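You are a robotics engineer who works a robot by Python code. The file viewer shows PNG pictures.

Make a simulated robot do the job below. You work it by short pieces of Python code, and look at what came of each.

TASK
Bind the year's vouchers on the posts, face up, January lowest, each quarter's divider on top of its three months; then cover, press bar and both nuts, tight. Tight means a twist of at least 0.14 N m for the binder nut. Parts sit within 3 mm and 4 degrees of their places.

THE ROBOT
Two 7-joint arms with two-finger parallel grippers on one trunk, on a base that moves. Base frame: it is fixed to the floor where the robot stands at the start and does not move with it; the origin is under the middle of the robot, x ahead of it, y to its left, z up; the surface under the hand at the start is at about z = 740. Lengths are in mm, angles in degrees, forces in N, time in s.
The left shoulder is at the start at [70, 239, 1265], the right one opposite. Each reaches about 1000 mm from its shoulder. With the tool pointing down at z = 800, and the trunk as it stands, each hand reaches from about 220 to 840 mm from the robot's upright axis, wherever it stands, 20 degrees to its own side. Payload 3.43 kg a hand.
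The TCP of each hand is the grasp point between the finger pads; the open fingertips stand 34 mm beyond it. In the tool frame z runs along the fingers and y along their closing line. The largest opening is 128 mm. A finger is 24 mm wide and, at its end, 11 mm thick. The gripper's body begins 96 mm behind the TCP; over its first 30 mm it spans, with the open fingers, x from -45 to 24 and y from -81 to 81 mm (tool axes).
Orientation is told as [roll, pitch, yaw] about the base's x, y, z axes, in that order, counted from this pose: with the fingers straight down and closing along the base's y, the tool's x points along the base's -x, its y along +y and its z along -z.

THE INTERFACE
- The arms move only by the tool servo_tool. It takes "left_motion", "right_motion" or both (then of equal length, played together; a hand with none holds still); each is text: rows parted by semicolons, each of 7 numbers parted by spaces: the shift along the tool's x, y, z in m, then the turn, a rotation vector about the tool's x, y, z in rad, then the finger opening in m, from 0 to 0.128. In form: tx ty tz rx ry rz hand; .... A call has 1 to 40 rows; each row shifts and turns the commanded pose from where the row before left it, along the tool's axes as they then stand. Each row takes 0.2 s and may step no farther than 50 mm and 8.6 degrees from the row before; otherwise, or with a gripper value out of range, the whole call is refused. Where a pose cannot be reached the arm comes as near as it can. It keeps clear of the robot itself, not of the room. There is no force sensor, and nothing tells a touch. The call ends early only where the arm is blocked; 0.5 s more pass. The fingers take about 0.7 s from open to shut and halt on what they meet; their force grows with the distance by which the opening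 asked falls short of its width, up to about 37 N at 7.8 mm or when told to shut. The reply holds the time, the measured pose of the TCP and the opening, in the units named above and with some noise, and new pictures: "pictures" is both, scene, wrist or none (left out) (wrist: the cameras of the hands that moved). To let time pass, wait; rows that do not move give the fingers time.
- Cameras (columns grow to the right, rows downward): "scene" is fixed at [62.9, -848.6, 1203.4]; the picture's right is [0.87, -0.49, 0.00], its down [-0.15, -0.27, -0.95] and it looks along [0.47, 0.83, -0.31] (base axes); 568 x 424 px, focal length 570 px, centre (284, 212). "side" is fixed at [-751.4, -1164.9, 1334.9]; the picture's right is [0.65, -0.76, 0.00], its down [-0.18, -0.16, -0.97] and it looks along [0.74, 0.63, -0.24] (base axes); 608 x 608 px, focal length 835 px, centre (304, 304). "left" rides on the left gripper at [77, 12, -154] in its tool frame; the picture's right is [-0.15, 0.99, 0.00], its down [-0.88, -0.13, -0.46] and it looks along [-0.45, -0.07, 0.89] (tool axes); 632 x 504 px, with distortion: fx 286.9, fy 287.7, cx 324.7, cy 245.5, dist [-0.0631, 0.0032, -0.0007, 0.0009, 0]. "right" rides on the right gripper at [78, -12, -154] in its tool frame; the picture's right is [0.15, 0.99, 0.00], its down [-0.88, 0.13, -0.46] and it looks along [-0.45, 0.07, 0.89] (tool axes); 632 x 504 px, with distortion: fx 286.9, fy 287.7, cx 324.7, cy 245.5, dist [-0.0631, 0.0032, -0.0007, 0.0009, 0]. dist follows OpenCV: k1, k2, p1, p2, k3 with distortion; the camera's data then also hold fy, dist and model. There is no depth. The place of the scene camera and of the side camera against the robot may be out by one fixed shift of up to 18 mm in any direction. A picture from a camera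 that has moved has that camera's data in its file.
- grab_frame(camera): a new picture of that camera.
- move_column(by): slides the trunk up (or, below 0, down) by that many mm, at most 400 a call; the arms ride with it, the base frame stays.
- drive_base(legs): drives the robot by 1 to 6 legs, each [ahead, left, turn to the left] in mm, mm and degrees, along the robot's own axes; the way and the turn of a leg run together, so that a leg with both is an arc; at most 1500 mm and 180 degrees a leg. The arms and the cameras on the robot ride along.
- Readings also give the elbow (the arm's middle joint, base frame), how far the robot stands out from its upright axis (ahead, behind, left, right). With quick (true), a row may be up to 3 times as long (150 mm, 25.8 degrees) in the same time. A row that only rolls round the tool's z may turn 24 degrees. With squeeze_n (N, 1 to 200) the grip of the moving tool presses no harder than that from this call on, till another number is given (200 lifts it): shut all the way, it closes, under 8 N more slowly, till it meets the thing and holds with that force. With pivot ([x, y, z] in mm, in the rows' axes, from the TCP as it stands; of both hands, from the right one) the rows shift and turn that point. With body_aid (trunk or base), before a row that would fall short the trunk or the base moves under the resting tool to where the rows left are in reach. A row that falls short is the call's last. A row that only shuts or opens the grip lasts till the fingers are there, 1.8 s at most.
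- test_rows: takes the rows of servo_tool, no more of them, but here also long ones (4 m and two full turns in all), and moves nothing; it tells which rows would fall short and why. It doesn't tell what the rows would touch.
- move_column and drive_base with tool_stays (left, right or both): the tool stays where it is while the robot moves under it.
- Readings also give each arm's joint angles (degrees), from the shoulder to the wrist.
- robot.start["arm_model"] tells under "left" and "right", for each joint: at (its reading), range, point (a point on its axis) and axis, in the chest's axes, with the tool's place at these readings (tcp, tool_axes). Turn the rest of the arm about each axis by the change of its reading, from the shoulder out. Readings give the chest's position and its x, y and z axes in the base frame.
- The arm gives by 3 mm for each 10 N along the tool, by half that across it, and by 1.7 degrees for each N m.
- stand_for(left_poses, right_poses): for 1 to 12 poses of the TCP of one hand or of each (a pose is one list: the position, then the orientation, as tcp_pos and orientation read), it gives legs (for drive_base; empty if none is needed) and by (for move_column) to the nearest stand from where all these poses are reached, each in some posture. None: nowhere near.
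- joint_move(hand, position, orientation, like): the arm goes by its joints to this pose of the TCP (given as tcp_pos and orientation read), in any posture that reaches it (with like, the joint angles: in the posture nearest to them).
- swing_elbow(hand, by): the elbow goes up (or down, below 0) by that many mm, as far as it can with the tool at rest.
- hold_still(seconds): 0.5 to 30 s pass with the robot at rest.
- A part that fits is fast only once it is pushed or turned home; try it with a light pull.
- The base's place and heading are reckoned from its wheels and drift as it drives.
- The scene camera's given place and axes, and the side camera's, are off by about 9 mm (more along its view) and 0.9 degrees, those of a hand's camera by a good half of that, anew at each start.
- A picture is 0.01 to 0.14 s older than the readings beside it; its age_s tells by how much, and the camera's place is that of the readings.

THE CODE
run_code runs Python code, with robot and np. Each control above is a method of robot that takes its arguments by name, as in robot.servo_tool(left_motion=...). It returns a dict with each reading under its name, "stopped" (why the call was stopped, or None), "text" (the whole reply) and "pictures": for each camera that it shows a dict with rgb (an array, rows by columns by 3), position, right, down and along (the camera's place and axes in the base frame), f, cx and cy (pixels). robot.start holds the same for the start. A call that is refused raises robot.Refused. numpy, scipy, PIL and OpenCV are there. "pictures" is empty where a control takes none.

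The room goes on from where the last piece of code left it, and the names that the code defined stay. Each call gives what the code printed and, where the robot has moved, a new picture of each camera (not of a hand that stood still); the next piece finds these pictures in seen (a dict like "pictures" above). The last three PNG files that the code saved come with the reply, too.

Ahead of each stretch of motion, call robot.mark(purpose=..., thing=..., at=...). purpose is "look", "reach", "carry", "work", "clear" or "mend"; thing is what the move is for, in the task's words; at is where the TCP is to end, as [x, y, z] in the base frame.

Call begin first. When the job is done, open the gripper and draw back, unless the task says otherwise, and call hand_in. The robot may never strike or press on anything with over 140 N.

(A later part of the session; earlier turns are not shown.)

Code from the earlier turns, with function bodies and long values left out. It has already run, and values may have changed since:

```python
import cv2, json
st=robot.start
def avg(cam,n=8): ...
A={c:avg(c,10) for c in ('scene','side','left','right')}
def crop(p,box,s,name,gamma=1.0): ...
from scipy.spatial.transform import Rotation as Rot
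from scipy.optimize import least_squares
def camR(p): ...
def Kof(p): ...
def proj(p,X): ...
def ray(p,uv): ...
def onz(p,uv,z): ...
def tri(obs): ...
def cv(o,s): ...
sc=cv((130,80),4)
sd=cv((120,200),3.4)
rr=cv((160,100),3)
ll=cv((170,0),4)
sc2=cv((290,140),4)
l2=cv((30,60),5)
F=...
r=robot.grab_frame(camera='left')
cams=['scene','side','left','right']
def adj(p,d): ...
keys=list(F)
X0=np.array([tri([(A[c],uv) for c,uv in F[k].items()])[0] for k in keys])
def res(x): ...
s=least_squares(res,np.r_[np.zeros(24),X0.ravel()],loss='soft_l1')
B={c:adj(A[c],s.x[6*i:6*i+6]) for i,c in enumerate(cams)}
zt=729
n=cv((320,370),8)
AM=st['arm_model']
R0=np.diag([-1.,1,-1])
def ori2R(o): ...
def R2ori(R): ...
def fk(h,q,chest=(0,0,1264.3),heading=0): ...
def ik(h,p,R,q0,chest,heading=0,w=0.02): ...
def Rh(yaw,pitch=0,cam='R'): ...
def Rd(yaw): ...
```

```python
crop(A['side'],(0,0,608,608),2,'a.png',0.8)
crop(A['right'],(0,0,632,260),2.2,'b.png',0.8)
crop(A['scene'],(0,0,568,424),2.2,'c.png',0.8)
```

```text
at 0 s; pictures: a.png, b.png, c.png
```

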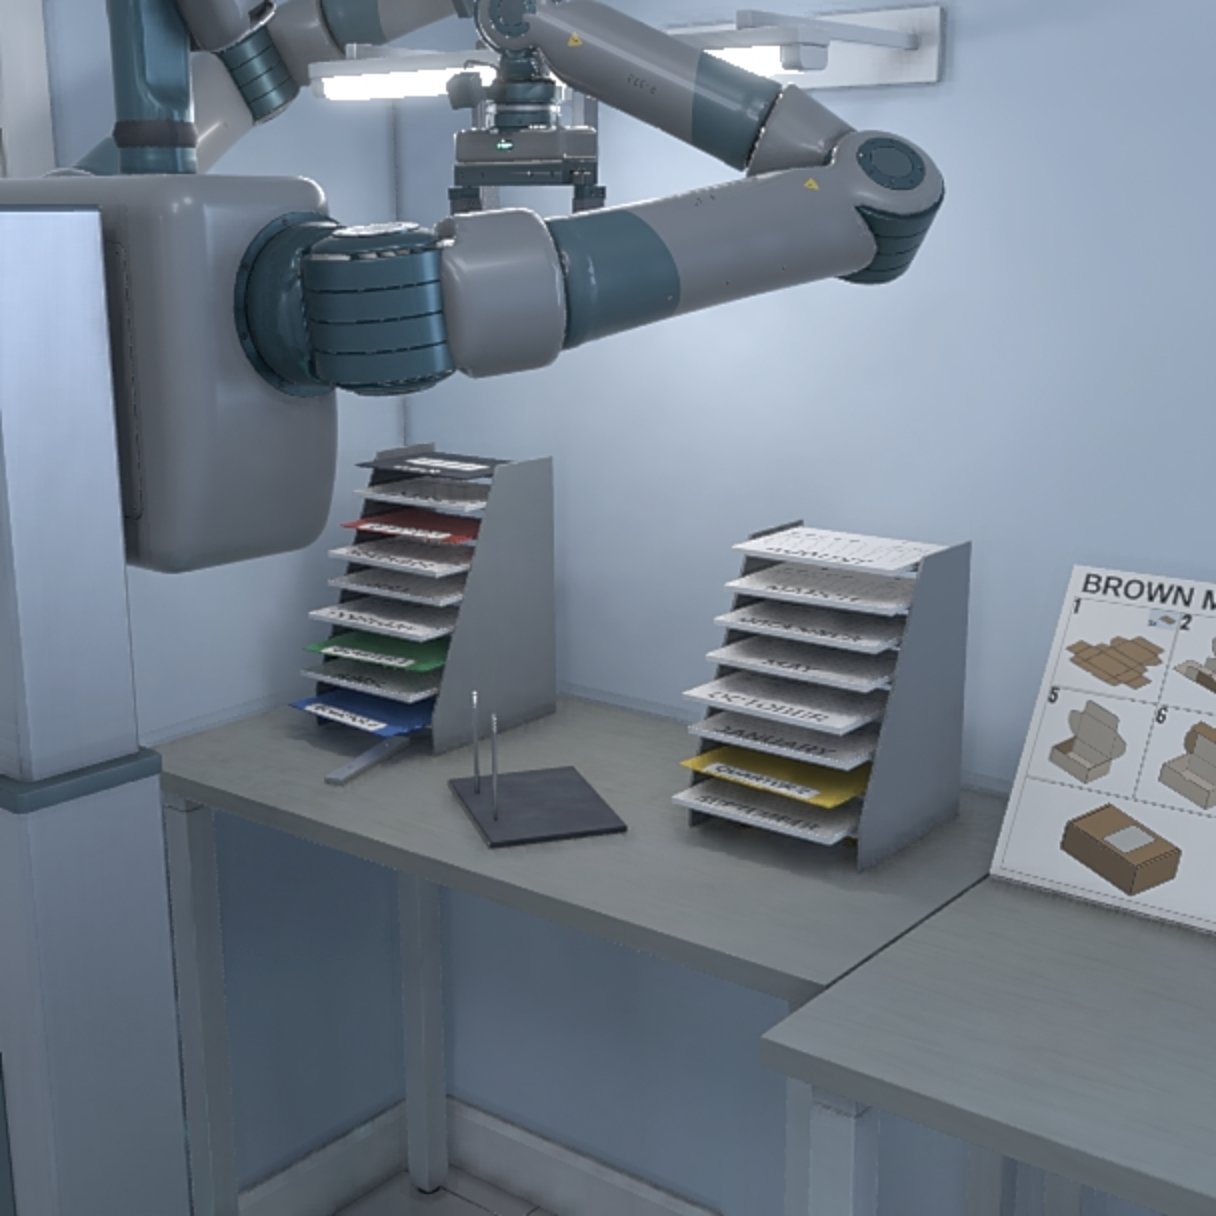

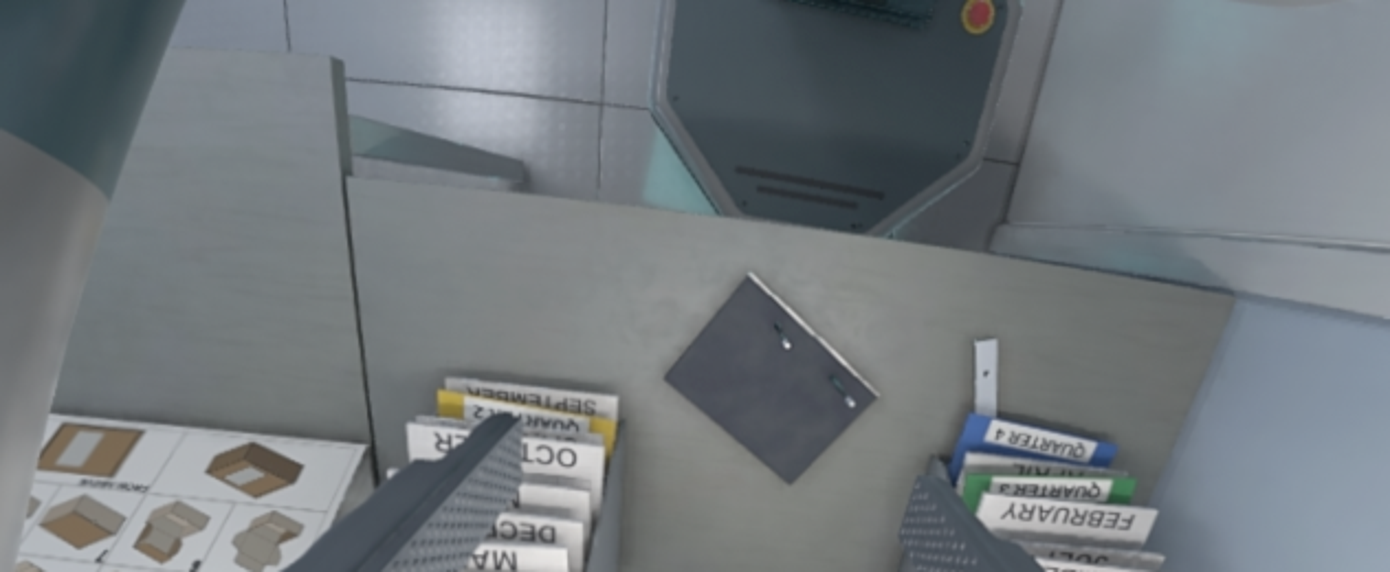

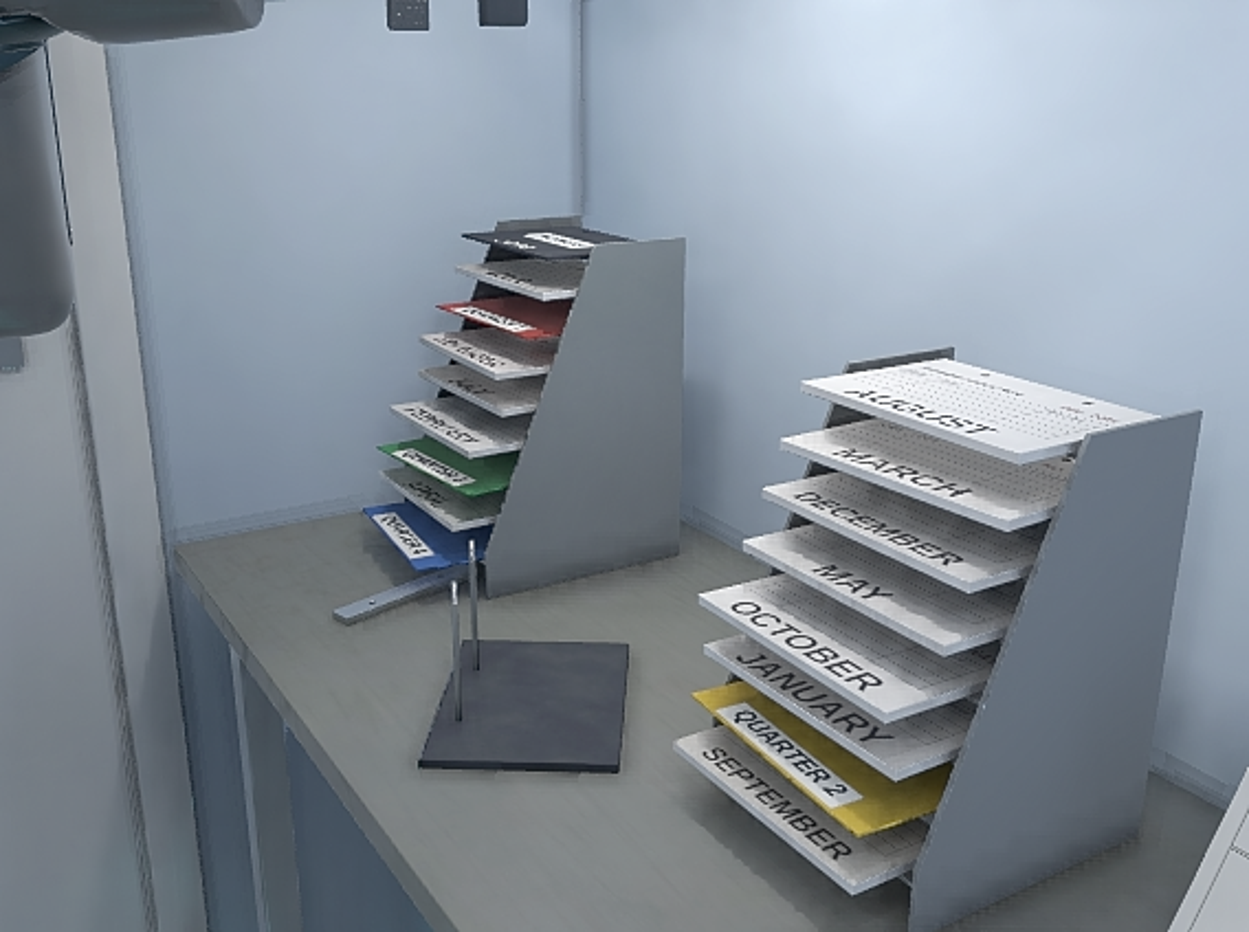

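```python
for ch in [(-180,-90,1264),(-240,-90,1264),(-240,-90,1330)]:
    print(ch)
    q0=np.array([10,25,-20,90,0,0,0.])
    for nm,p,yaw,pit in [('jan',(470,-310,836),-10,0),('janout',(340,-310,836),-10,0),('aug',(540,-310,1005),-10,0),('sep',(440,-310,775),-10,25),('bind',(270,-40,760),2,0),('bindout',(220,-40,760),2,0),('apr',(290,232,815),2,0),('cov',(530,232,1035),2,0),('covout',(400,232,1035),2,0)]:
        q,e=ik('left',np.array(p),Rh(yaw,pit,'L'),q0,ch)
        print('  ',nm,q.round(),round(e,1),fk('left',q,ch)[2][3].round())
    for nm,p,yaw in [('post',(373,-37,790),-31),('post2',(390,-40,790),-177),('obs',(340,-40,930),-177)]:
        q,e=ik('right',np.array(p),Rd(yaw),np.array([60,30,-48,90,-50,80,50.]),ch)
        print('  R',nm,q.round(),round(e,1),fk('right',q,ch)[2][3].round())
def pose(p,R): return [float(v) for v in p]+[float(v) for v in R2ori(R)]
print(robot.stand_for(left_poses=[pose(p,Rh(y,pt,'L')) for p,y,pt in [((470,-310,836),-10,0),((340,-310,836),-10,0),((540,-310,1005),-10,0),((440,-310,775),-10,25),((220,-40,760),2,0),((290,232,815),2,0),((530,232,1035),2,0)]],right_poses=[pose((373,-37,790),Rd(-31)),pose((340,-40,930),Rd(-177))])['text'])
```

```text
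(-180, -90, 1264)
   jan [ 24. -14. -62.  61. -80. -51.   7.] 0.0 [ 66.  16. 899.]
   janout [  8. -12. -64.  78. -86. -54.  -2.] 0.0 [-41.  34. 857.]
   aug [ 29. -19. -47.  75. -61. -45. -26.] 0.0 [100. -12. 930.]
   sep [ 17. -17. -51.  69. -50. -50. -28.] 0.0 [ 25.  -3. 888.]
   bind [ -9.  13. -53.  97. -95. -56.  10.] 0.0 [-159.  217.  842.]
   bindout [-13.  14. -56.  99. -99. -60.  11.] 0.0 [-192.  227.  849.]
   apr [-22.  35. -24. 112. -88. -37.  23.] 0.0 [-222.  387.  923.]
   cov [ 17.  37. -24. 114. -22. -42. -32.] 0.0 [ 19. 394. 937.]
   covout [ -2.  39. -15. 134. -26. -47. -33.] 0.0 [-95. 410. 924.]
  R post [  72.    7. -102.   84. -107.   74.  -68.] 0.0 [ 291. -350. 1126.]
  R post2 [  64.    7.  -89.   80. -115.   83.   71.] 0.0 [ 271. -352. 1078.]
  R obs [  72.   10.  -83.  100. -107.   96.   84.] 0.0 [ 293. -374. 1139.]
(-240, -90, 1264)
   jan [ 33. -17. -64.  47. -77. -49.  16.] 0.0 [ 56.  -1. 936.]
   janout [ 15. -13. -62.  71. -83. -52.   1.] 0.0 [-53.  27. 872.]
   aug [ 38. -19. -47.  62. -61. -42. -17.] 0.0 [ 89. -13. 968.]
   sep [ 26. -19. -50.  58. -48. -47. -24.] 0.0 [ 18. -12. 916.]
   bind [ -3.  11. -51.  92. -91. -53.  10.] 0.0 [-176.  205.  839.]
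   bindout [ -8.  12. -53.  96. -94. -56.  10.] 0.0 [-212.  215.  842.]
   apr [-16.  30. -20. 108. -84. -29.  18.] 0.0 [-247.  356.  894.]
   cov [ 25.  34. -27. 104. -21. -38. -32.] 0.0 [  6. 378. 948.]
   covout [  7.  38. -20. 125. -24. -45. -32.] 0.0 [-100.  406.  928.]
  R post [  72.    4. -100.   70. -103.   74.  -79.] 0.0 [ 232. -327. 1128.]
  R post2 [  67.    4.  -91.   66. -110.   79.   62.] 0.0 [ 221. -324. 1100.]
  R obs [  75.    9.  -84.   88. -105.   93.   75.] 0.0 [ 240. -363. 1158.]
(-240, -90, 1330)
   jan [ 40. -21. -90.  27. -65. -55.  38.] 6.5 [  75.  -34. 1033.]
   janout [ 19. -13. -70.  56. -85. -57.  17.] 0.0 [-28.  20. 948.]
   aug [ 39. -18. -53.  52. -68. -43.  -0.] 0.0 [  93.   -9. 1035.]
   sep [ 29. -21. -55.  40. -57. -41.  -4.] 0.0 [ 33. -27. 999.]
   bind [  2.  11. -59.  78. -93. -61.  23.] 0.0 [-138.  204.  906.]
   bindout [ -2.  12. -60.  82. -96. -63.  23.] 0.0 [-175.  213.  906.]
   apr [-17.   1.  10.  95. -33.  14. -53.] 0.0 [-265.  164.  911.]
   cov [ 20.  29. -23.  97. -30. -29. -29.] 0.0 [-17. 345. 982.]
   covout [  2.  32. -17. 118. -32. -35. -30.] 0.0 [-133.  369.  964.]
  R post [  67.    1. -103.   62. -105.   68.  -83.] 0.0 [ 218. -306. 1159.]
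  R post2 [  63.    1.  -93.   57. -111.   73.   57.] 0.0 [ 207. -302. 1136.]
  R obs [  70.    8.  -87.   84. -110.   88.   73.] 0.0 [ 228. -359. 1186.]
legs: [[0.0, -150.0, 0.0]]
by: 0.0
at 0 s; pictures: scene, side
```

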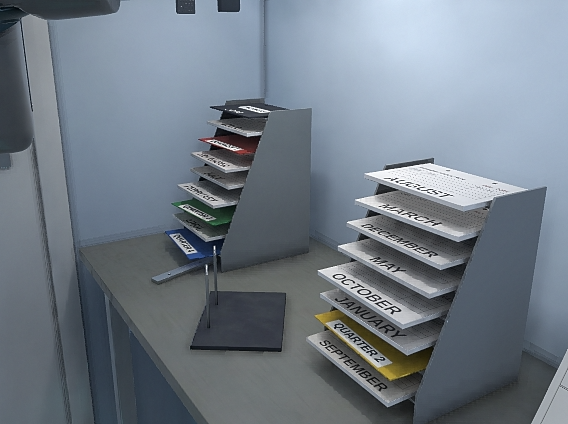

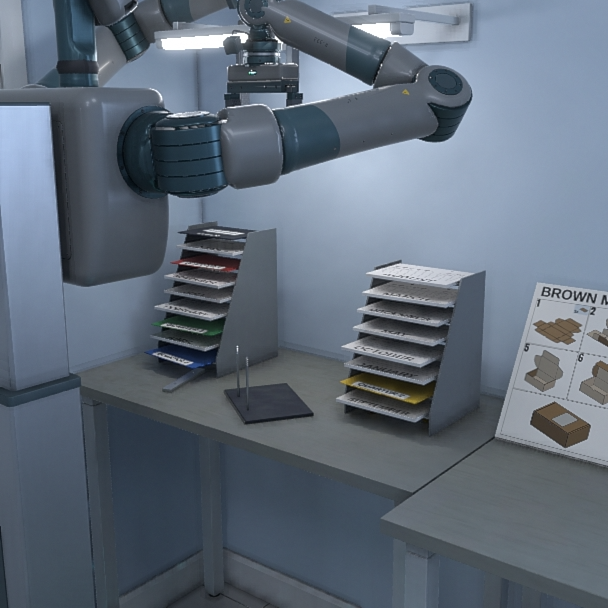

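```python
for ch in [(-200,0,1264),(-200,0,1220)]:
    print(ch)
    q0=np.array([10,25,-20,90,0,0,0.])
    for nm,p,yaw,pit in [('jan',(470,-310,836),2,0),('janout',(340,-310,836),2,0),('aug',(540,-310,1005),2,0),('augout',(410,-310,1005),2,0),('sep',(440,-310,775),2,25),('bind',(270,-40,760),2,0),('bindout',(220,-40,760),2,0),('apr',(290,232,815),12,0),('aprin',(425,232,805),12,0),('q4',(400,232,775),12,25),('cov',(530,232,1035),12,0),('covout',(400,232,1035),12,0)]:
        q,e=ik('right',np.array(p),Rh(yaw,pit,'R'),q0,ch)
        print('  ',nm,q.round(),round(e,1),fk('right',q,ch)[2][3].round())
    q=np.array(st['left_joint angles'])
    for nm,p,yaw in [('mid',(400,0,1100),75),('post',(373,-37,790),148.7),('post2',(390,-40,790),2),('obs',(440,-40,930),2)]:
        q,e=ik('left',np.array(p),Rd(yaw),q,ch)
        print('  L',nm,q.round(),round(e,1),fk('left',q,ch)[2][3].round())
r=robot.test_rows(right_motion="0 0 0.05 0 0 0 0.128"); print(r)
```

```text
(-200, 0, 1264)
   jan [ -0.  15.  -5.  94. -41.  -5. -35.] 0.0 [-103. -347.  850.]
   janout [-18.  13.   0. 110. -40.  -3. -37.] 0.0 [-233. -336.  858.]
   aug [ 19.  35. -26. 106. -23. -33. -30.] 0.0 [  12. -473.  936.]
   augout [  0.  38. -18. 126. -26. -38. -31.] 0.0 [-102. -495.  921.]
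   sep [  8.  38. -34. 102. -17. -37. -29.] 0.0 [ -61. -489.  923.]
   bind [ -6.  13. -53.  96. -94. -52.  11.] 0.0 [-161. -312.  842.]
   bindout [-11.  15. -56.  99. -97. -55.  11.] 0.0 [-194. -322.  847.]
   apr [  7. -11. -67.  76. -88. -56.   2.] 0.0 [ -70. -127.  855.]
   aprin [ 23. -14. -67.  57. -82. -52.  13.] 0.0 [  40. -104.  896.]
   q4 [ 15. -18. -52.  71. -51. -50. -29.] 0.0 [ -8. -86. 884.]
   cov [ 32. -20. -46.  75. -55. -45. -31.] 0.0 [ 97. -72. 944.]
   covout [ 15. -21. -51.  95. -61. -50. -42.] 0.0 [-13. -64. 892.]
  L mid [ 106.   14. -102.   90.  -74.   82.  -32.] 0.0 [ 274.  311. 1375.]
  L post [  78.    6. -112.   81.  -99.   66.   48.] 0.0 [ 283.  256. 1168.]
  L post2 [  80.    4. -115.   77.  -94.   63. -102.] 0.0 [ 286.  243. 1180.]
  L obs [  91.    6. -108.   76.  -85.   73. -109.] 0.0 [ 294.  250. 1261.]
(-200, 0, 1220)
   jan [  1.  22. -12. 102. -39. -15. -29.] 0.0 [ -95. -396.  823.]
   janout [-18.  20.  -4. 117. -41. -13. -32.] 0.0 [-227. -384.  827.]
   aug [ 23.  38. -28. 110. -18. -39. -32.] 0.0 [  29. -492.  915.]
   augout [  5.  42. -20. 131. -21. -45. -32.] 0.0 [ -77. -518.  899.]
   sep [ 10.  41. -35. 108. -12. -43. -31.] 0.0 [ -52. -509.  897.]
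   bind [-10.  11. -48. 104. -91. -47.   1.] 0.0 [-187. -301.  799.]
   bindout [-15.  13. -51. 107. -95. -50.   3.] 0.0 [-220. -314.  806.]
   apr [  4. -12. -63.  84. -86. -52.  -8.] 0.0 [ -89. -121.  810.]
   aprin [ 20. -14. -61.  66. -80. -49.   2.] 0.0 [  24. -107.  844.]
   q4 [ 16. -17. -52.  78. -46. -55. -36.] 0.0 [ -4. -87. 841.]
   cov [ 35. -20. -46.  79. -50. -49. -36.] 0.0 [111. -70. 912.]
   covout [ 19. -21. -53.  99. -56. -56. -46.] 0.0 [ 15. -62. 860.]
  L mid [ 110.   13. -103.   88.  -70.   83.  -34.] 0.0 [ 264.  308. 1364.]
  L post [  85.    6. -114.   85.  -93.   65.   49.] 0.0 [ 291.  257. 1171.]
  L post2 [  85.    5. -115.   81.  -91.   64. -101.] 0.0 [ 291.  249. 1172.]
  L obs [  95.    6. -107.   77.  -81.   75. -109.] 0.0 [ 293.  253. 1249.]
{'stopped': None, 'text': 'every row is in reach', 'every row is in reach': '', 'pictures': {}}
at 0 s; pictures: scene, side
```

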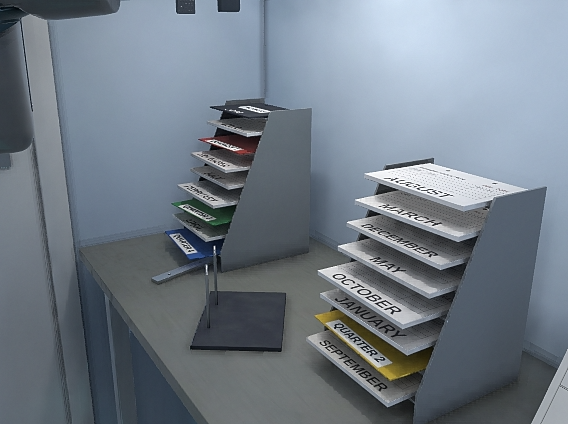

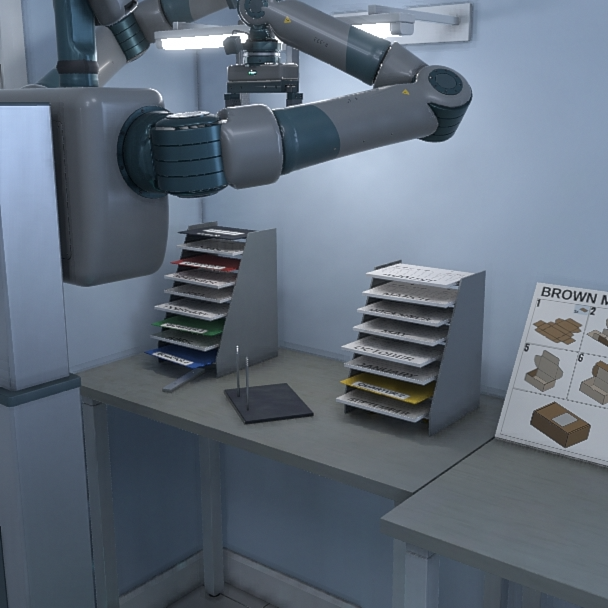

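```python
def plane_hit(p,uv,n,d):
    v=ray(p,uv); o=np.array(p['position']); n=np.array(n,float); return o+v*((d-o@n)/(v@n))[:,None]
def line2d(obs):
    M=np.zeros((2,2)); b=np.zeros(2)
    for p,uv in obs:
        v=ray(p,uv)[0][:2]; v/=np.linalg.norm(v); Q=np.eye(2)-np.outer(v,v); M+=Q; b+=Q@np.array(p['position'][:2])
    return np.linalg.solve(M,b)
print('corner',line2d([(B['scene'],(581/2.2,100/2.2)),(B['side'],(399/2,200/2))]))
print('floor/wall',onz(B['right'],[(1060/2.2,0),(1008/2.2,222/2.2),(992/2.2,245/2.2)],0))
print('side floor',onz(B['side'],[(240/2,1200/2),(410/2,1150/2)],0))
# door frame edges: vertical lines seen by the right camera and the scene camera
for a,b in [((1300/2.2,303/2.2),(140/2.2,300/2.2)),((1300/2.2,241/2.2),(75/2.2,310/2.2))]:
    print(line2d([(B['right'],a),(B['scene'],b)]))
print('lamp',plane_hit(B['side'],[(470,22)],(1,0,0),760),plane_hit(B['side'],[(155,42),(410,28)],(1,0,0),620))
print('table2',onz(B['side'],[(762/2,1037/2),(990/2,876/2)],733))
```

```text
corner [724.08 446.34]
floor/wall [[-211.97  416.52    0.  ]
 [ 169.89  442.64    0.  ]
 [ 217.79  424.04    0.  ]]
side floor [[460.71 548.77   0.  ]
 [696.91 461.68   0.  ]]
[234.77 411.36]
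[178.33 423.49]
lamp [[ 760.   -298.48 1480.89]] [[ 620.    484.21 1472.69]
 [ 620.   -252.46 1464.35]]
table2 [[ 173.3  -520.    733.  ]
 [ 553.77 -503.47  733.  ]]
at 0 s; pictures: none, as the robot has not moved
```

```python
from scipy.spatial.transform import Slerp
S={}   # latest readings
def upd(r):
    for k,v in r.items():
        if k not in('pictures','text'): S[k]=v
    return r
upd(st)
def meas(h): return np.array(S[h+'_tcp_pos'],float),ori2R(S[h+'_orientation'])
def show():
    for h in('left','right'): print(h,S[h+'_tcp_pos'],S[h+'_orientation'],'open',S[h+'_opening'],'q',S[h+'_joint angles'],'elb',S[h+'_elbow'])
    print('t',S['time'],'chest',S['chest position'],'stopped',S.get('stopped'))
robot.mark(purpose='reach',thing='binder with the posts',at=[406,62,1364])
r=upd(robot.drive_base(legs=[[-200,-40,0]])); print(r['text'])
```

```text
time: 5.8
left_tcp_pos: [510.6, 85.2, 1364.5]
left_orientation: [0.1, 0.1, 0.3]
left_opening: 127.9
left_joint angles: [121.2, 21.1, -87.6, 76.8, -63.7, 109.0, -119.1]
left_elbow: [328.8, 342.9, 1477.4]
right_tcp_pos: [241.8, -153.5, 1255.8]
right_orientation: [0.1, 0.1, 0.1]
right_opening: 128.0
right_joint angles: [96.9, 25.7, -48.0, 135.2, -50.8, 114.8, -59.1]
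right_elbow: [364.7, -420.2, 1334.1]
trunk travel left (down, up): [-745.0, 195.0]
robot x, y, heading: [-93.5, -20.8, 0.2]
stands out: [660.0, 299.0, 437.0, 485.0]
chest position: [-91.3, -18.9, 1264.3]
chest axes: [[1.0, 0.0017, -0.0042], [-0.0017, 1.0, 0.0002], [0.0042, -0.0002, 1.0]]
stopped in leg 1: the robot was blocked (the scanner: something stands in an arm's way); the commanded pose is now the measured one
at 6 s; pictures: scene, right, left, side
```

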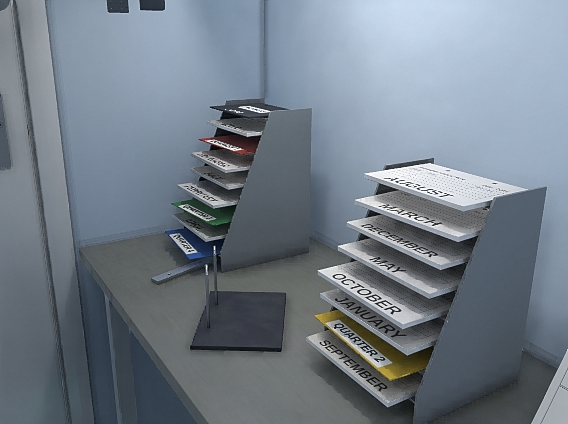

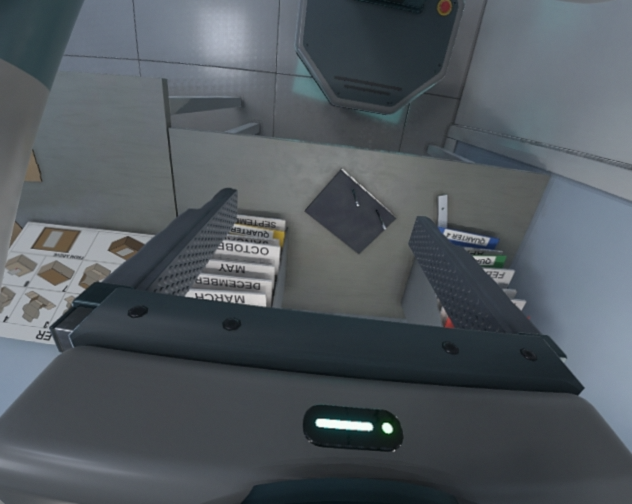

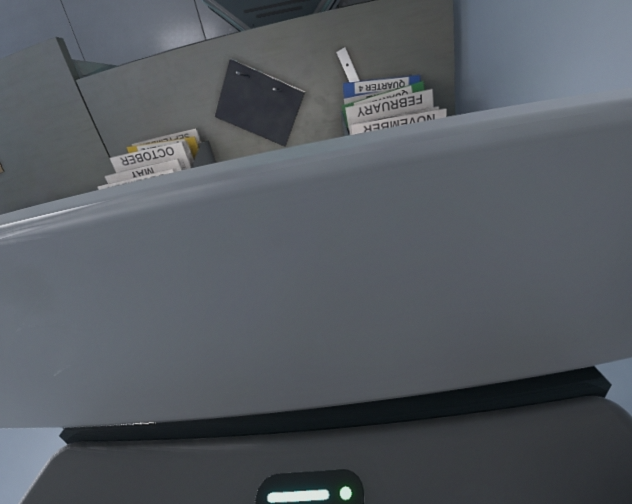

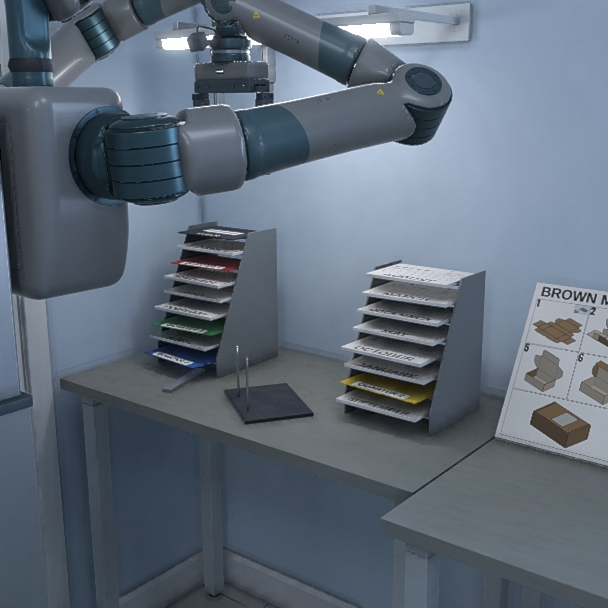

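```python
A1={c:avg(c,6) for c in ('side','left','right')}
crop(A1['side'],(90,0,490,130),3.4,'a.png')
crop(A['side'],(90,0,490,130),3.4,'b.png')
crop(A1['left'],(0,0,632,504),2,'c.png')
print(A1['left']['position'])
```

```text
[ 433.4   97.9 1518.1]
at 6 s; pictures: a.png, b.png, c.png
```

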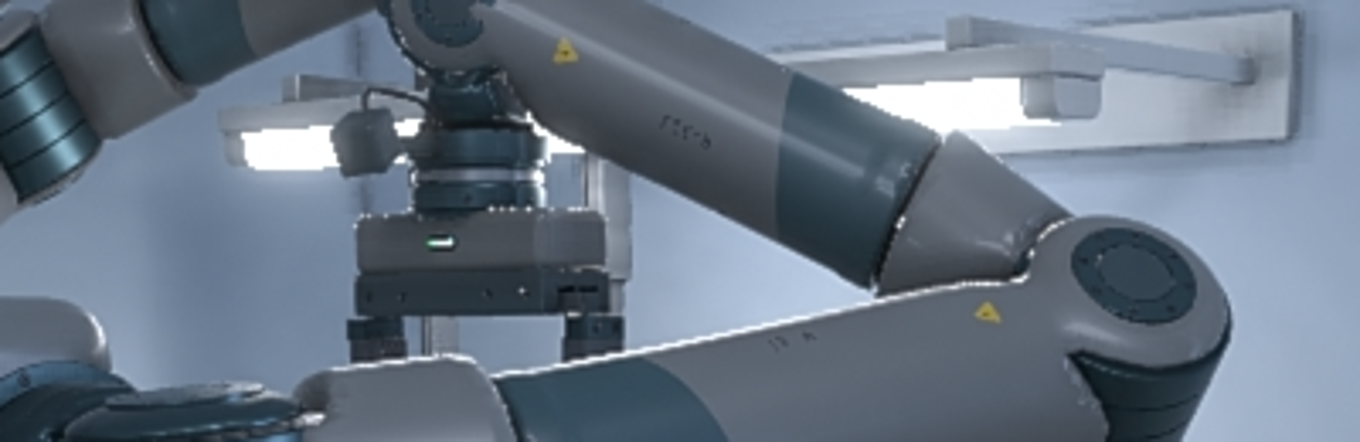

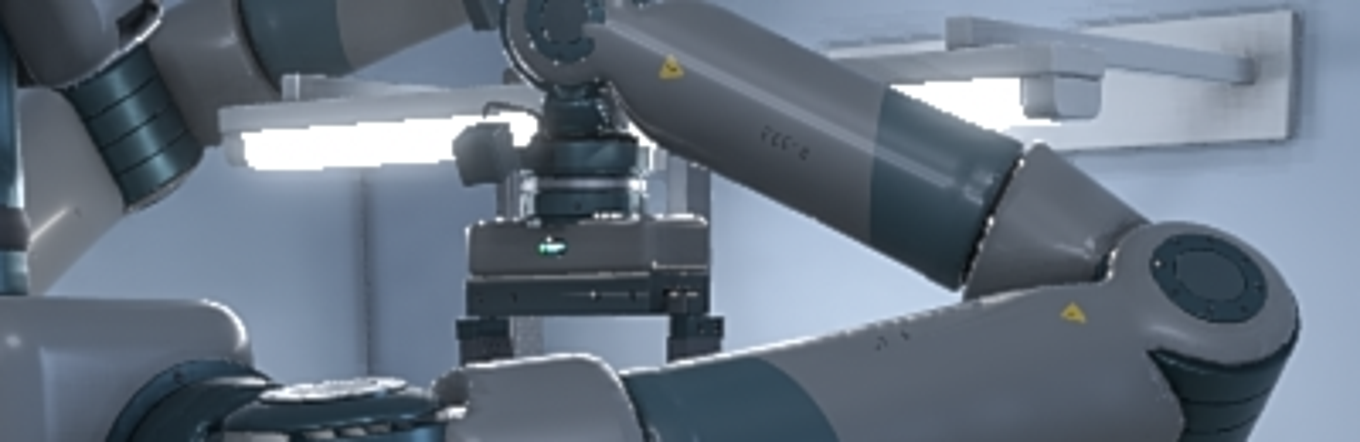

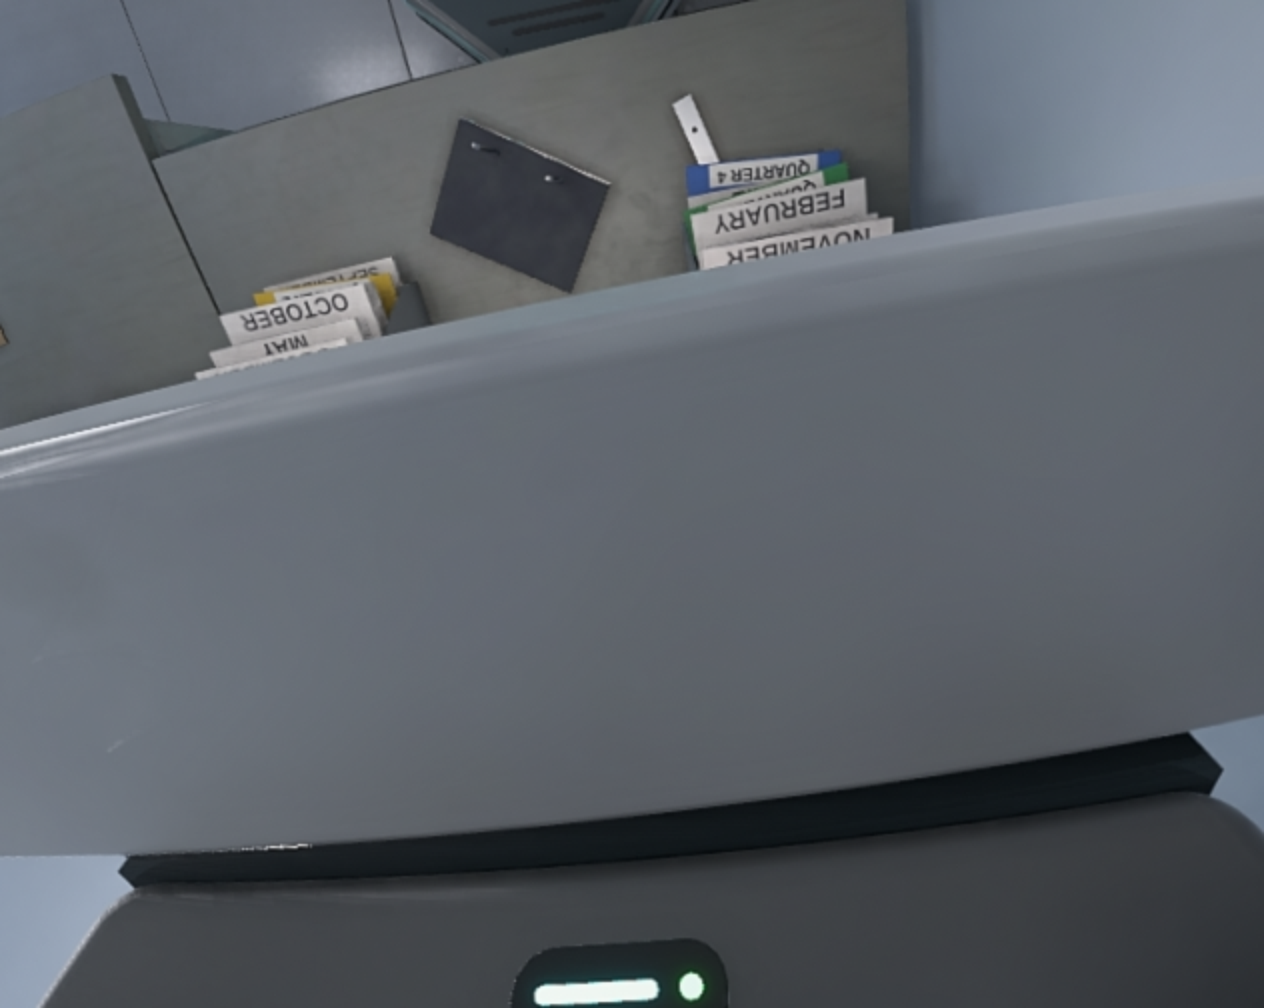

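```python
s3=cv((90,0),3.4)
L=A1['left']; 
for nm,uvs in [('front',[(0,215),(316,150),(632,94)]),('rear',[(0,428),(316,409),(632,357)])]:
    v=ray(L,uvs); n=np.linalg.svd(v)[2][-1]; d=n@L['position']; print(nm,n,d)
    print('  top-left/right', plane_hit(B['side'],[s3(220,108),s3(1043,42),s3(1103,45),s3(1060,118),s3(245,168)],n,d))
for x in (450,470):
    print(x,plane_hit(B['side'],[s3(290,75),s3(958,17),s3(220,108),s3(1043,42),s3(1060,118)],(1,0.04,0),x))
print('wall',plane_hit(B['side'],[s3(1240,70),s3(1290,8),s3(1290,135)],(1,0.04,0),742))
```

```text
front [-0.99 -0.03 -0.13] -635.7805314265431
  top-left/right [[ 433.6   259.27 1474.56]
 [ 454.5  -335.97 1475.05]
 [ 456.16 -369.66 1471.57]
 [ 459.55 -343.45 1439.62]
 [ 438.94  244.55 1438.87]]
rear [-0.55 -0.03 -0.83] -1505.907866795936
  top-left/right [[ 480.07  315.19 1479.98]
 [ 508.11 -299.01 1481.22]
 [ 514.38 -331.2  1478.09]
 [ 557.03 -277.14 1447.94]
 [ 528.49  350.73 1446.59]]
450 [[ 441.89  202.81 1490.99]
 [ 461.19 -279.73 1491.09]
 [ 439.35  266.2  1475.23]
 [ 463.2  -329.97 1476.05]
 [ 463.63 -340.68 1439.96]]
470 [[ 461.01  224.75 1493.47]
 [ 480.62 -265.51 1493.57]
 [ 458.43  289.16 1477.46]
 [ 482.66 -316.56 1478.29]
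 [ 483.1  -327.43 1441.63]]
wall [[ 752.74 -268.43 1484.87]
 [ 753.96 -298.93 1516.66]
 [ 754.09 -302.15 1447.42]]
at 6 s; pictures: none, as the robot has not moved
```

```python
CMD={}; OPEN={'left':128.,'right':128.}
def resync(h): CMD[h]=meas(h)
resync('left'); resync('right')
def ang(Ra,Rb): return np.degrees(np.linalg.norm(Rot.from_matrix(Ra.T@Rb).as_rotvec()))
def W(p=None,R=None,g=None,v=45,w=8.0,n=None,b=0): return dict(p=p,R=R,g=g,v=v,w=w,n=n,b=b)
def plan(h,wps,start=None):
    p,R=CMD[h] if start is None else start; g=OPEN[h]; out=[]; corners=[]
    for wp in wps:
        p1=p if wp['p'] is None else np.array(wp['p'],float); R1=R if wp['R'] is None else wp['R']; g1=g if wp['g'] is None else wp['g']
        n=wp['n'] or max(1,int(np.ceil(max(np.linalg.norm(p1-p)/wp['v'],ang(R,R1)/wp['w'])-1e-9)))
        rv=Rot.from_matrix(R.T@R1).as_rotvec()
        for i in range(1,n+1):
            s=i/n; out.append([p+(p1-p)*s,R@Rot.from_rotvec(rv*s).as_matrix(),g+(g1-g)*s])
        if wp['b']: corners.append(len(out)-1)
        p,R,g=p1,R1,g1
    for c in corners:   # round the corner
        if 0<c<len(out)-1: out[c][0]=0.6*out[c][0]+0.2*(out[c-1][0]+out[c+1][0])
    return out
def rows(h,traj):
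    p,R=CMD[h]; o=[]
    for p1,R1,g in traj:
        t=R.T@(p1-p)/1000; rv=Rot.from_matrix(R.T@R1).as_rotvec()
        o.append(' '.join('%.6f'%x for x in [*t,*rv,min(max(g,0),128)/1000])); p,R=p1,R1
    return ';'.join(o)
def test(**tr):
    for h,t in tr.items():
        print(h,len(t),robot.test_rows(**{h+'_motion':rows(h,t)})['text'])
def go(left=None,right=None,quiet=False,**kw):
    tr={h:list(t) for h,t in(('left',left),('right',right)) if t}
    n=max(len(t) for t in tr.values())
    for h in tr: tr[h]+= [tr[h][-1]]*(n-len(tr[h]))
    for a in range(0,n,40):
        r=upd(robot.servo_tool(**{h+'_motion':rows(h,t[a:a+40]) for h,t in tr.items()},**kw))
        for h,t in tr.items():
            e=t[a:a+40][-1]; CMD[h]=(e[0],e[1]); OPEN[h]=e[2]
        if r['stopped']:
            print('STOPPED',r['stopped']); 
            for h in tr: resync(h)
            show(); raise RuntimeError('stopped')
    if not quiet:
        for h in tr:
            p,R=meas(h); print(h,p,'err',(p-CMD[h][0]).round(1),'rot',np.degrees(Rot.from_matrix(R@CMD[h][1].T).as_rotvec()).round(2),'open',S[h+'_opening'],'q',S[h+'_joint angles'],'elb',S[h+'_elbow'],'t',S['time'])
    return r
def mark(purpose,thing,at): robot.mark(purpose=purpose,thing=thing,at=[round(float(x),1) for x in at])
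t=plan('left',[W((528,85,1385),v=25),W((548,80,1550),ori2R([0,-18,0]),v=40)])
print(t[-1][1][:,2]); test(left=t)
```

```text
[ 0.31 -0.   -0.95]
left 7 every row is in reach
at 6 s; pictures: scene, side
```

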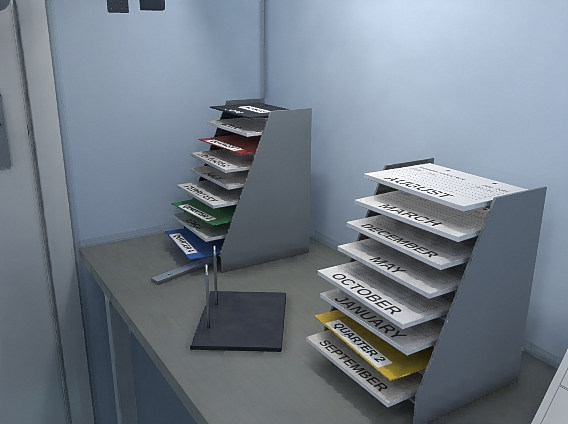

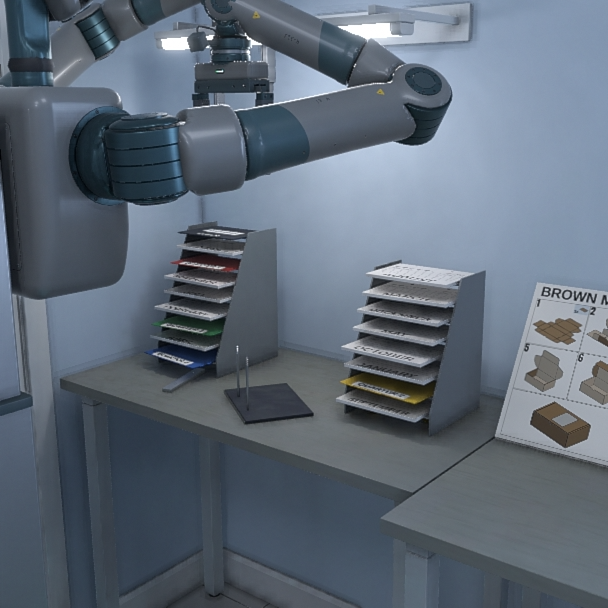

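```python
mark('clear','left hand, out from behind the wall lamp',(548,80,1550))
go(left=t); show()
```

```text
left [ 549.3   80.8 1549.3] err [ 1.3  0.8 -0.7] rot [-0.1   0.1  -0.03] open 127.9 q [138.5, 10.0, -96.6, 48.6, -66.2, 108.6, -139.3] elb [261.2, 264.8, 1581.0] t 7.9
left [549.3, 80.8, 1549.3] [-0.1, -17.9, 0.0] open 127.9 q [138.5, 10.0, -96.6, 48.6, -66.2, 108.6, -139.3] elb [261.2, 264.8, 1581.0]
right [242.1, -153.7, 1256.3] [0.1, 0.2, 0.1] open 128.0 q [96.9, 25.7, -48.1, 135.1, -50.9, 114.8, -59.2] elb [364.7, -420.2, 1334.1]
t 7.9 chest [-91.2, -19.3, 1264.5] stopped None
at 8 s; pictures: scene, left, side
```

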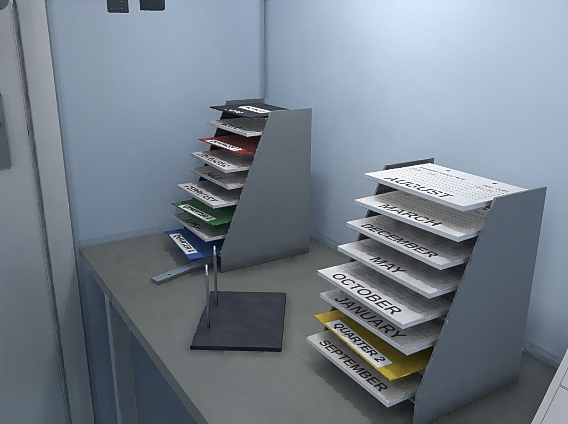

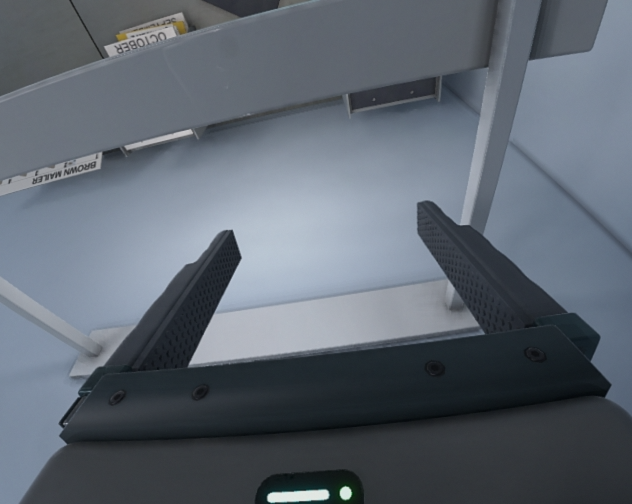

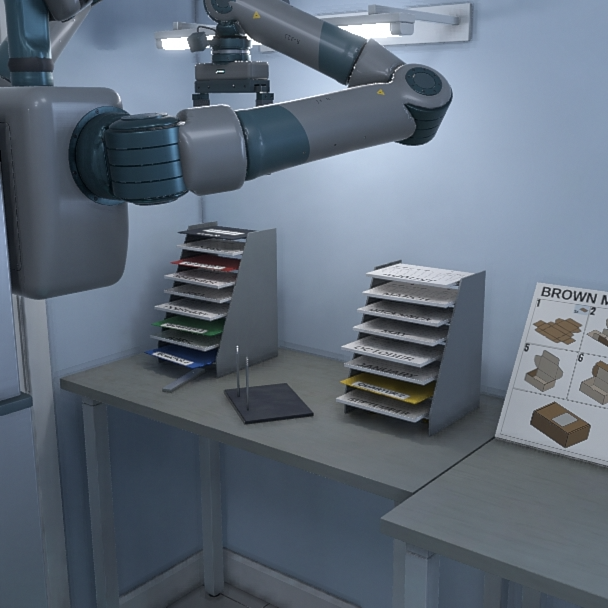

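```python
LOG=[]
def snap(h,n=5,tag=''):
    p=avg(h,n); p['hand']=h; p['tag']=tag; LOG.append(p); return p
snap('left',4,'lamp')
mark('reach','binder with the posts',(440,70,1550))
r=upd(robot.drive_base(legs=[[-110,-10,0]])); show(); resync('left'); resync('right'); print(S['robot x, y, heading'])
```

```text
left [441.8, 70.0, 1547.8] [-0.2, -17.9, 0.1] open 127.9 q [138.4, 10.1, -96.6, 48.8, -66.2, 108.4, -139.1] elb [151.6, 255.6, 1584.7]
right [135.8, -163.7, 1254.7] [-0.1, 0.4, 0.1] open 128.0 q [96.8, 25.7, -48.1, 135.1, -50.9, 114.8, -59.3] elb [261.4, -430.0, 1332.8]
t 9.8 chest [-196.2, -28.9, 1263.5] stopped None
[-203.0, -30.6, 0.1]
at 10 s; pictures: scene, right, left, side
```

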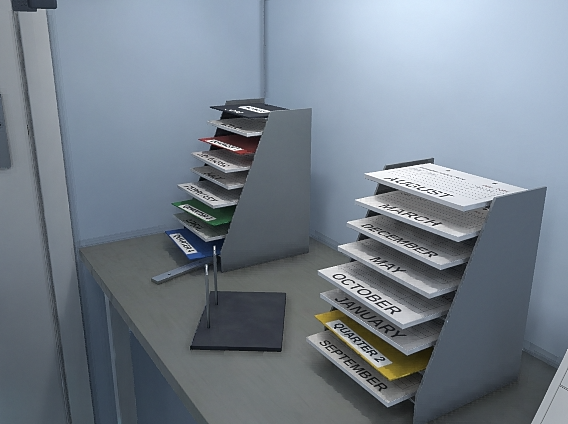

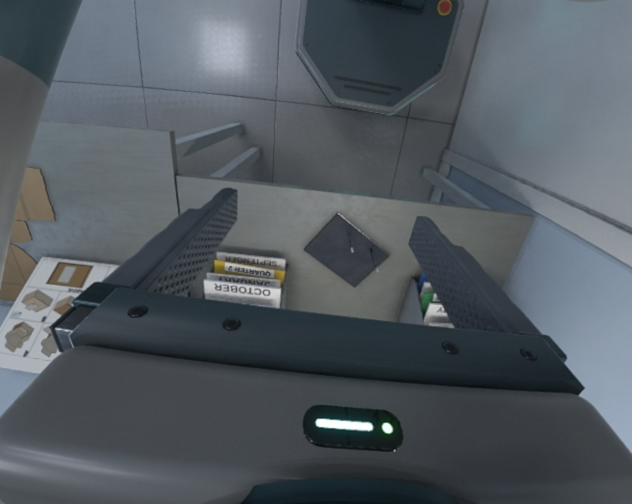

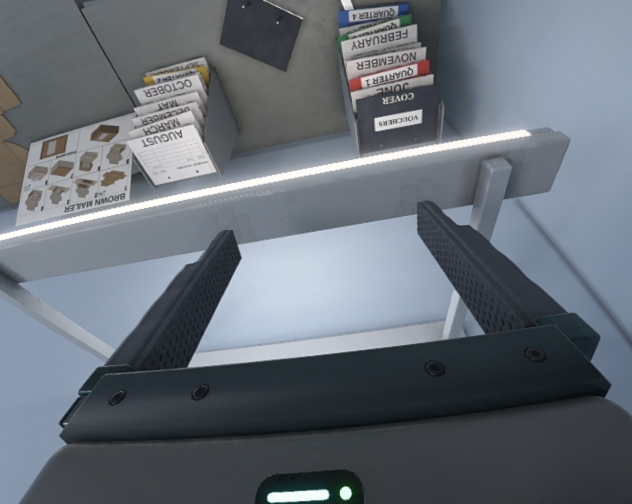

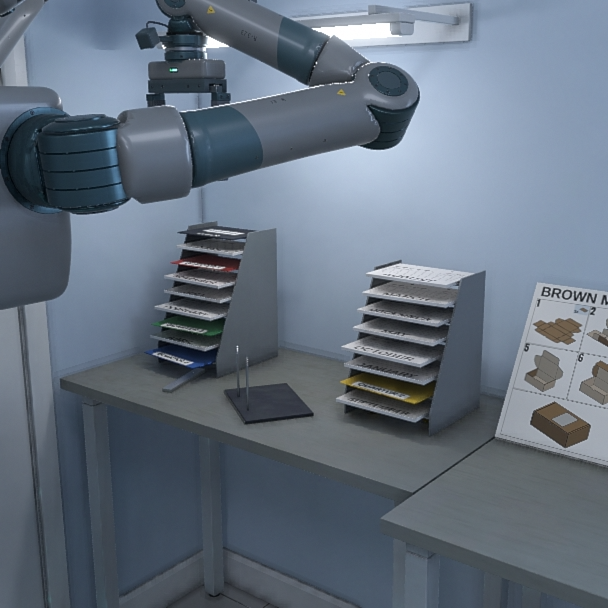

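```python
snap('left',5,'high'); snap('right',5,'high')
CH=np.array(S['chest position'])+[4,0,0]
q0=np.array(S['right_joint angles'])
pT,RT=np.array([290,-310,845.]),Rh(2,0,'R')
q1,e=ik('right',pT,RT,np.array([-15,25,-20,115,-50,-30,-25.]),CH); print(q1,e)
for s in np.linspace(0,1,11):
    P,Q,J=fk('right',q0+(q1-q0)*s,CH); print(P.round(),Q[:,2],'elb',J[3].round(),'wr',J[5].round())
tl=plan('left',[W((335,45,1540),ori2R([0,-14,0]),b=1),W((305,20,1330),ori2R([0,0,30]),b=1),W((340,-25,1080),Rd(110),b=1),W((373,-38,935),Rd(148.7),g=118)])
test(left=tl)
q=np.array(S['left_joint angles'])
for p,R,g in tl[::2]:
    q,e=ik('left',p,R,q,CH); print(p.round(),q.round(),round(e,1),fk('left',q,CH)[2][3].round())
```

```text
[-23.72  26.13 -15.52 117.45 -81.33 -22.86   8.43] 0.03302683834816507
[ 134. -164. 1258.] [ 0. -0. -1.] elb [ 263. -432. 1334.] wr [ 133. -164. 1494.]
[ 119. -105. 1233.] [-0.26  0.29 -0.92] elb [ 269. -433. 1253.] wr [ 181. -174. 1451.]
[ 117.  -53. 1231.] [-0.44  0.56 -0.7 ] elb [ 257. -435. 1172.] wr [ 222. -185. 1396.]
[ 137.  -14. 1239.] [-0.49  0.78 -0.4 ] elb [ 229. -437. 1095.] wr [ 252. -198. 1333.]
[ 179.    5. 1243.] [-0.39  0.92 -0.08] elb [ 186. -438. 1025.] wr [ 271. -212. 1261.]
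[ 237.    2. 1229.] [-0.16  0.97  0.19] elb [ 130. -440.  966.] wr [ 275. -227. 1185.]
[ 297.  -25. 1189.] [0.15 0.93 0.35] elb [  62. -442.  920.] wr [ 263. -243. 1106.]
[ 346.  -73. 1121.] [0.47 0.79 0.39] elb [ -13. -443.  889.] wr [ 234. -260. 1029.]
[ 366. -141. 1032.] [0.75 0.58 0.31] elb [ -93. -445.  874.] wr [ 189. -279.  958.]
[ 348. -222.  934.] [0.93 0.32 0.17] elb [-174. -447.  876.] wr [ 128. -298.  895.]
[ 290. -310.  845.] [ 1.    0.03 -0.  ] elb [-254. -449.  895.] wr [  54. -318.  845.]
left 23 every row is in reach
[ 406.   62. 1545.] [ 140.   13.  -96.   57.  -63.  109. -133.] 0.0 [ 149.  273. 1587.]
[ 341.   46. 1532.] [ 142.   16.  -94.   70.  -57.  108. -122.] 0.0 [ 131.  298. 1596.]
[ 323.   35. 1456.] [ 140.   19.  -98.   82.  -52.  102. -103.] 0.0 [ 142.  316. 1582.]
[ 311.   25. 1372.] [ 137.   20. -102.   93.  -49.   94.  -87.] 0.0 [ 160.  327. 1561.]
[ 308.   16. 1305.] [ 134.   20. -107.   99.  -49.   85.  -71.] 0.0 [ 174.  326. 1547.]
[ 316.    6. 1255.] [ 133.   18. -112.  102.  -50.   78.  -55.] 0.0 [ 183.  314. 1542.]
[ 322.   -2. 1205.] [ 132.   15. -118.  104.  -52.   70.  -39.] 0.0 [ 194.  296. 1536.]
[ 330.  -11. 1155.] [ 131.   12. -124.  105.  -53.   63.  -23.] 0.0 [ 206.  272. 1528.]
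[ 336.  -20. 1105.] [ 129.    8. -129.  105.  -53.   55.   -7.] 0.0 [ 218.  243. 1517.]
[ 347.  -28. 1051.] [ 126.    3. -135.  103.  -53.   48.    8.] 0.0 [ 233.  211. 1498.]
[360. -33. 993.] [ 122.   -2. -141.  100.  -52.   41.   21.] 0.0 [ 248.  177. 1470.]
[373. -38. 935.] [ 116.   -5. -145.   96.  -53.   37.   37.] 0.0 [ 266.  155. 1427.]
at 10 s; pictures: scene, side
```

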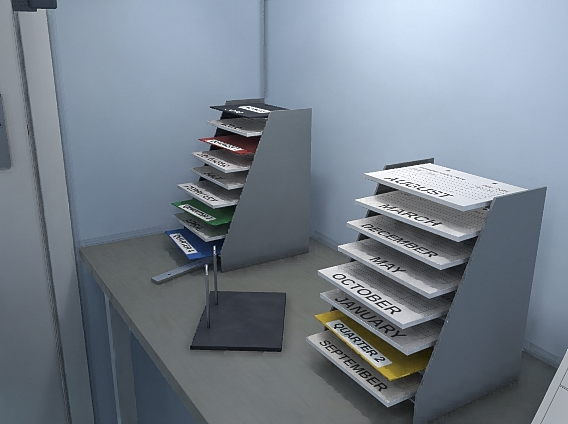

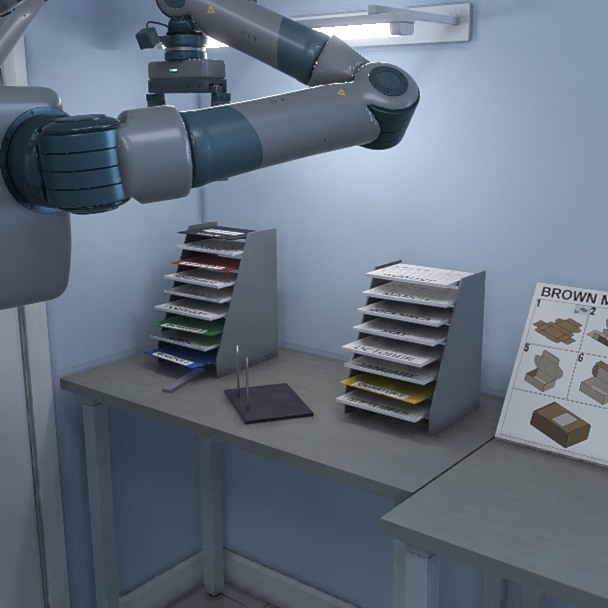

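```python
mark('reach','January vouchers',pT)
r=upd(robot.joint_move(hand='right',position=list(map(float,pT)),orientation=list(map(float,R2ori(RT))),like=[float(x) for x in q1])); show()
CMD['right']=(pT,RT)
```

```text
left [440.1, 70.2, 1548.2] [-0.2, -18.0, 0.1] open 127.9 q [138.2, 10.0, -96.6, 48.7, -66.3, 108.3, -139.2] elb [155.2, 255.7, 1580.2]
right [290.0, -310.8, 845.7] [-90.1, -0.1, 91.9] open 128.0 q [-23.4, 25.4, -14.6, 117.3, -81.0, -22.0, 7.7] elb [-257.9, -442.9, 894.5]
t 16.9 chest [-201.7, -27.8, 1264.2] stopped None
at 17 s; pictures: scene, right, side
```

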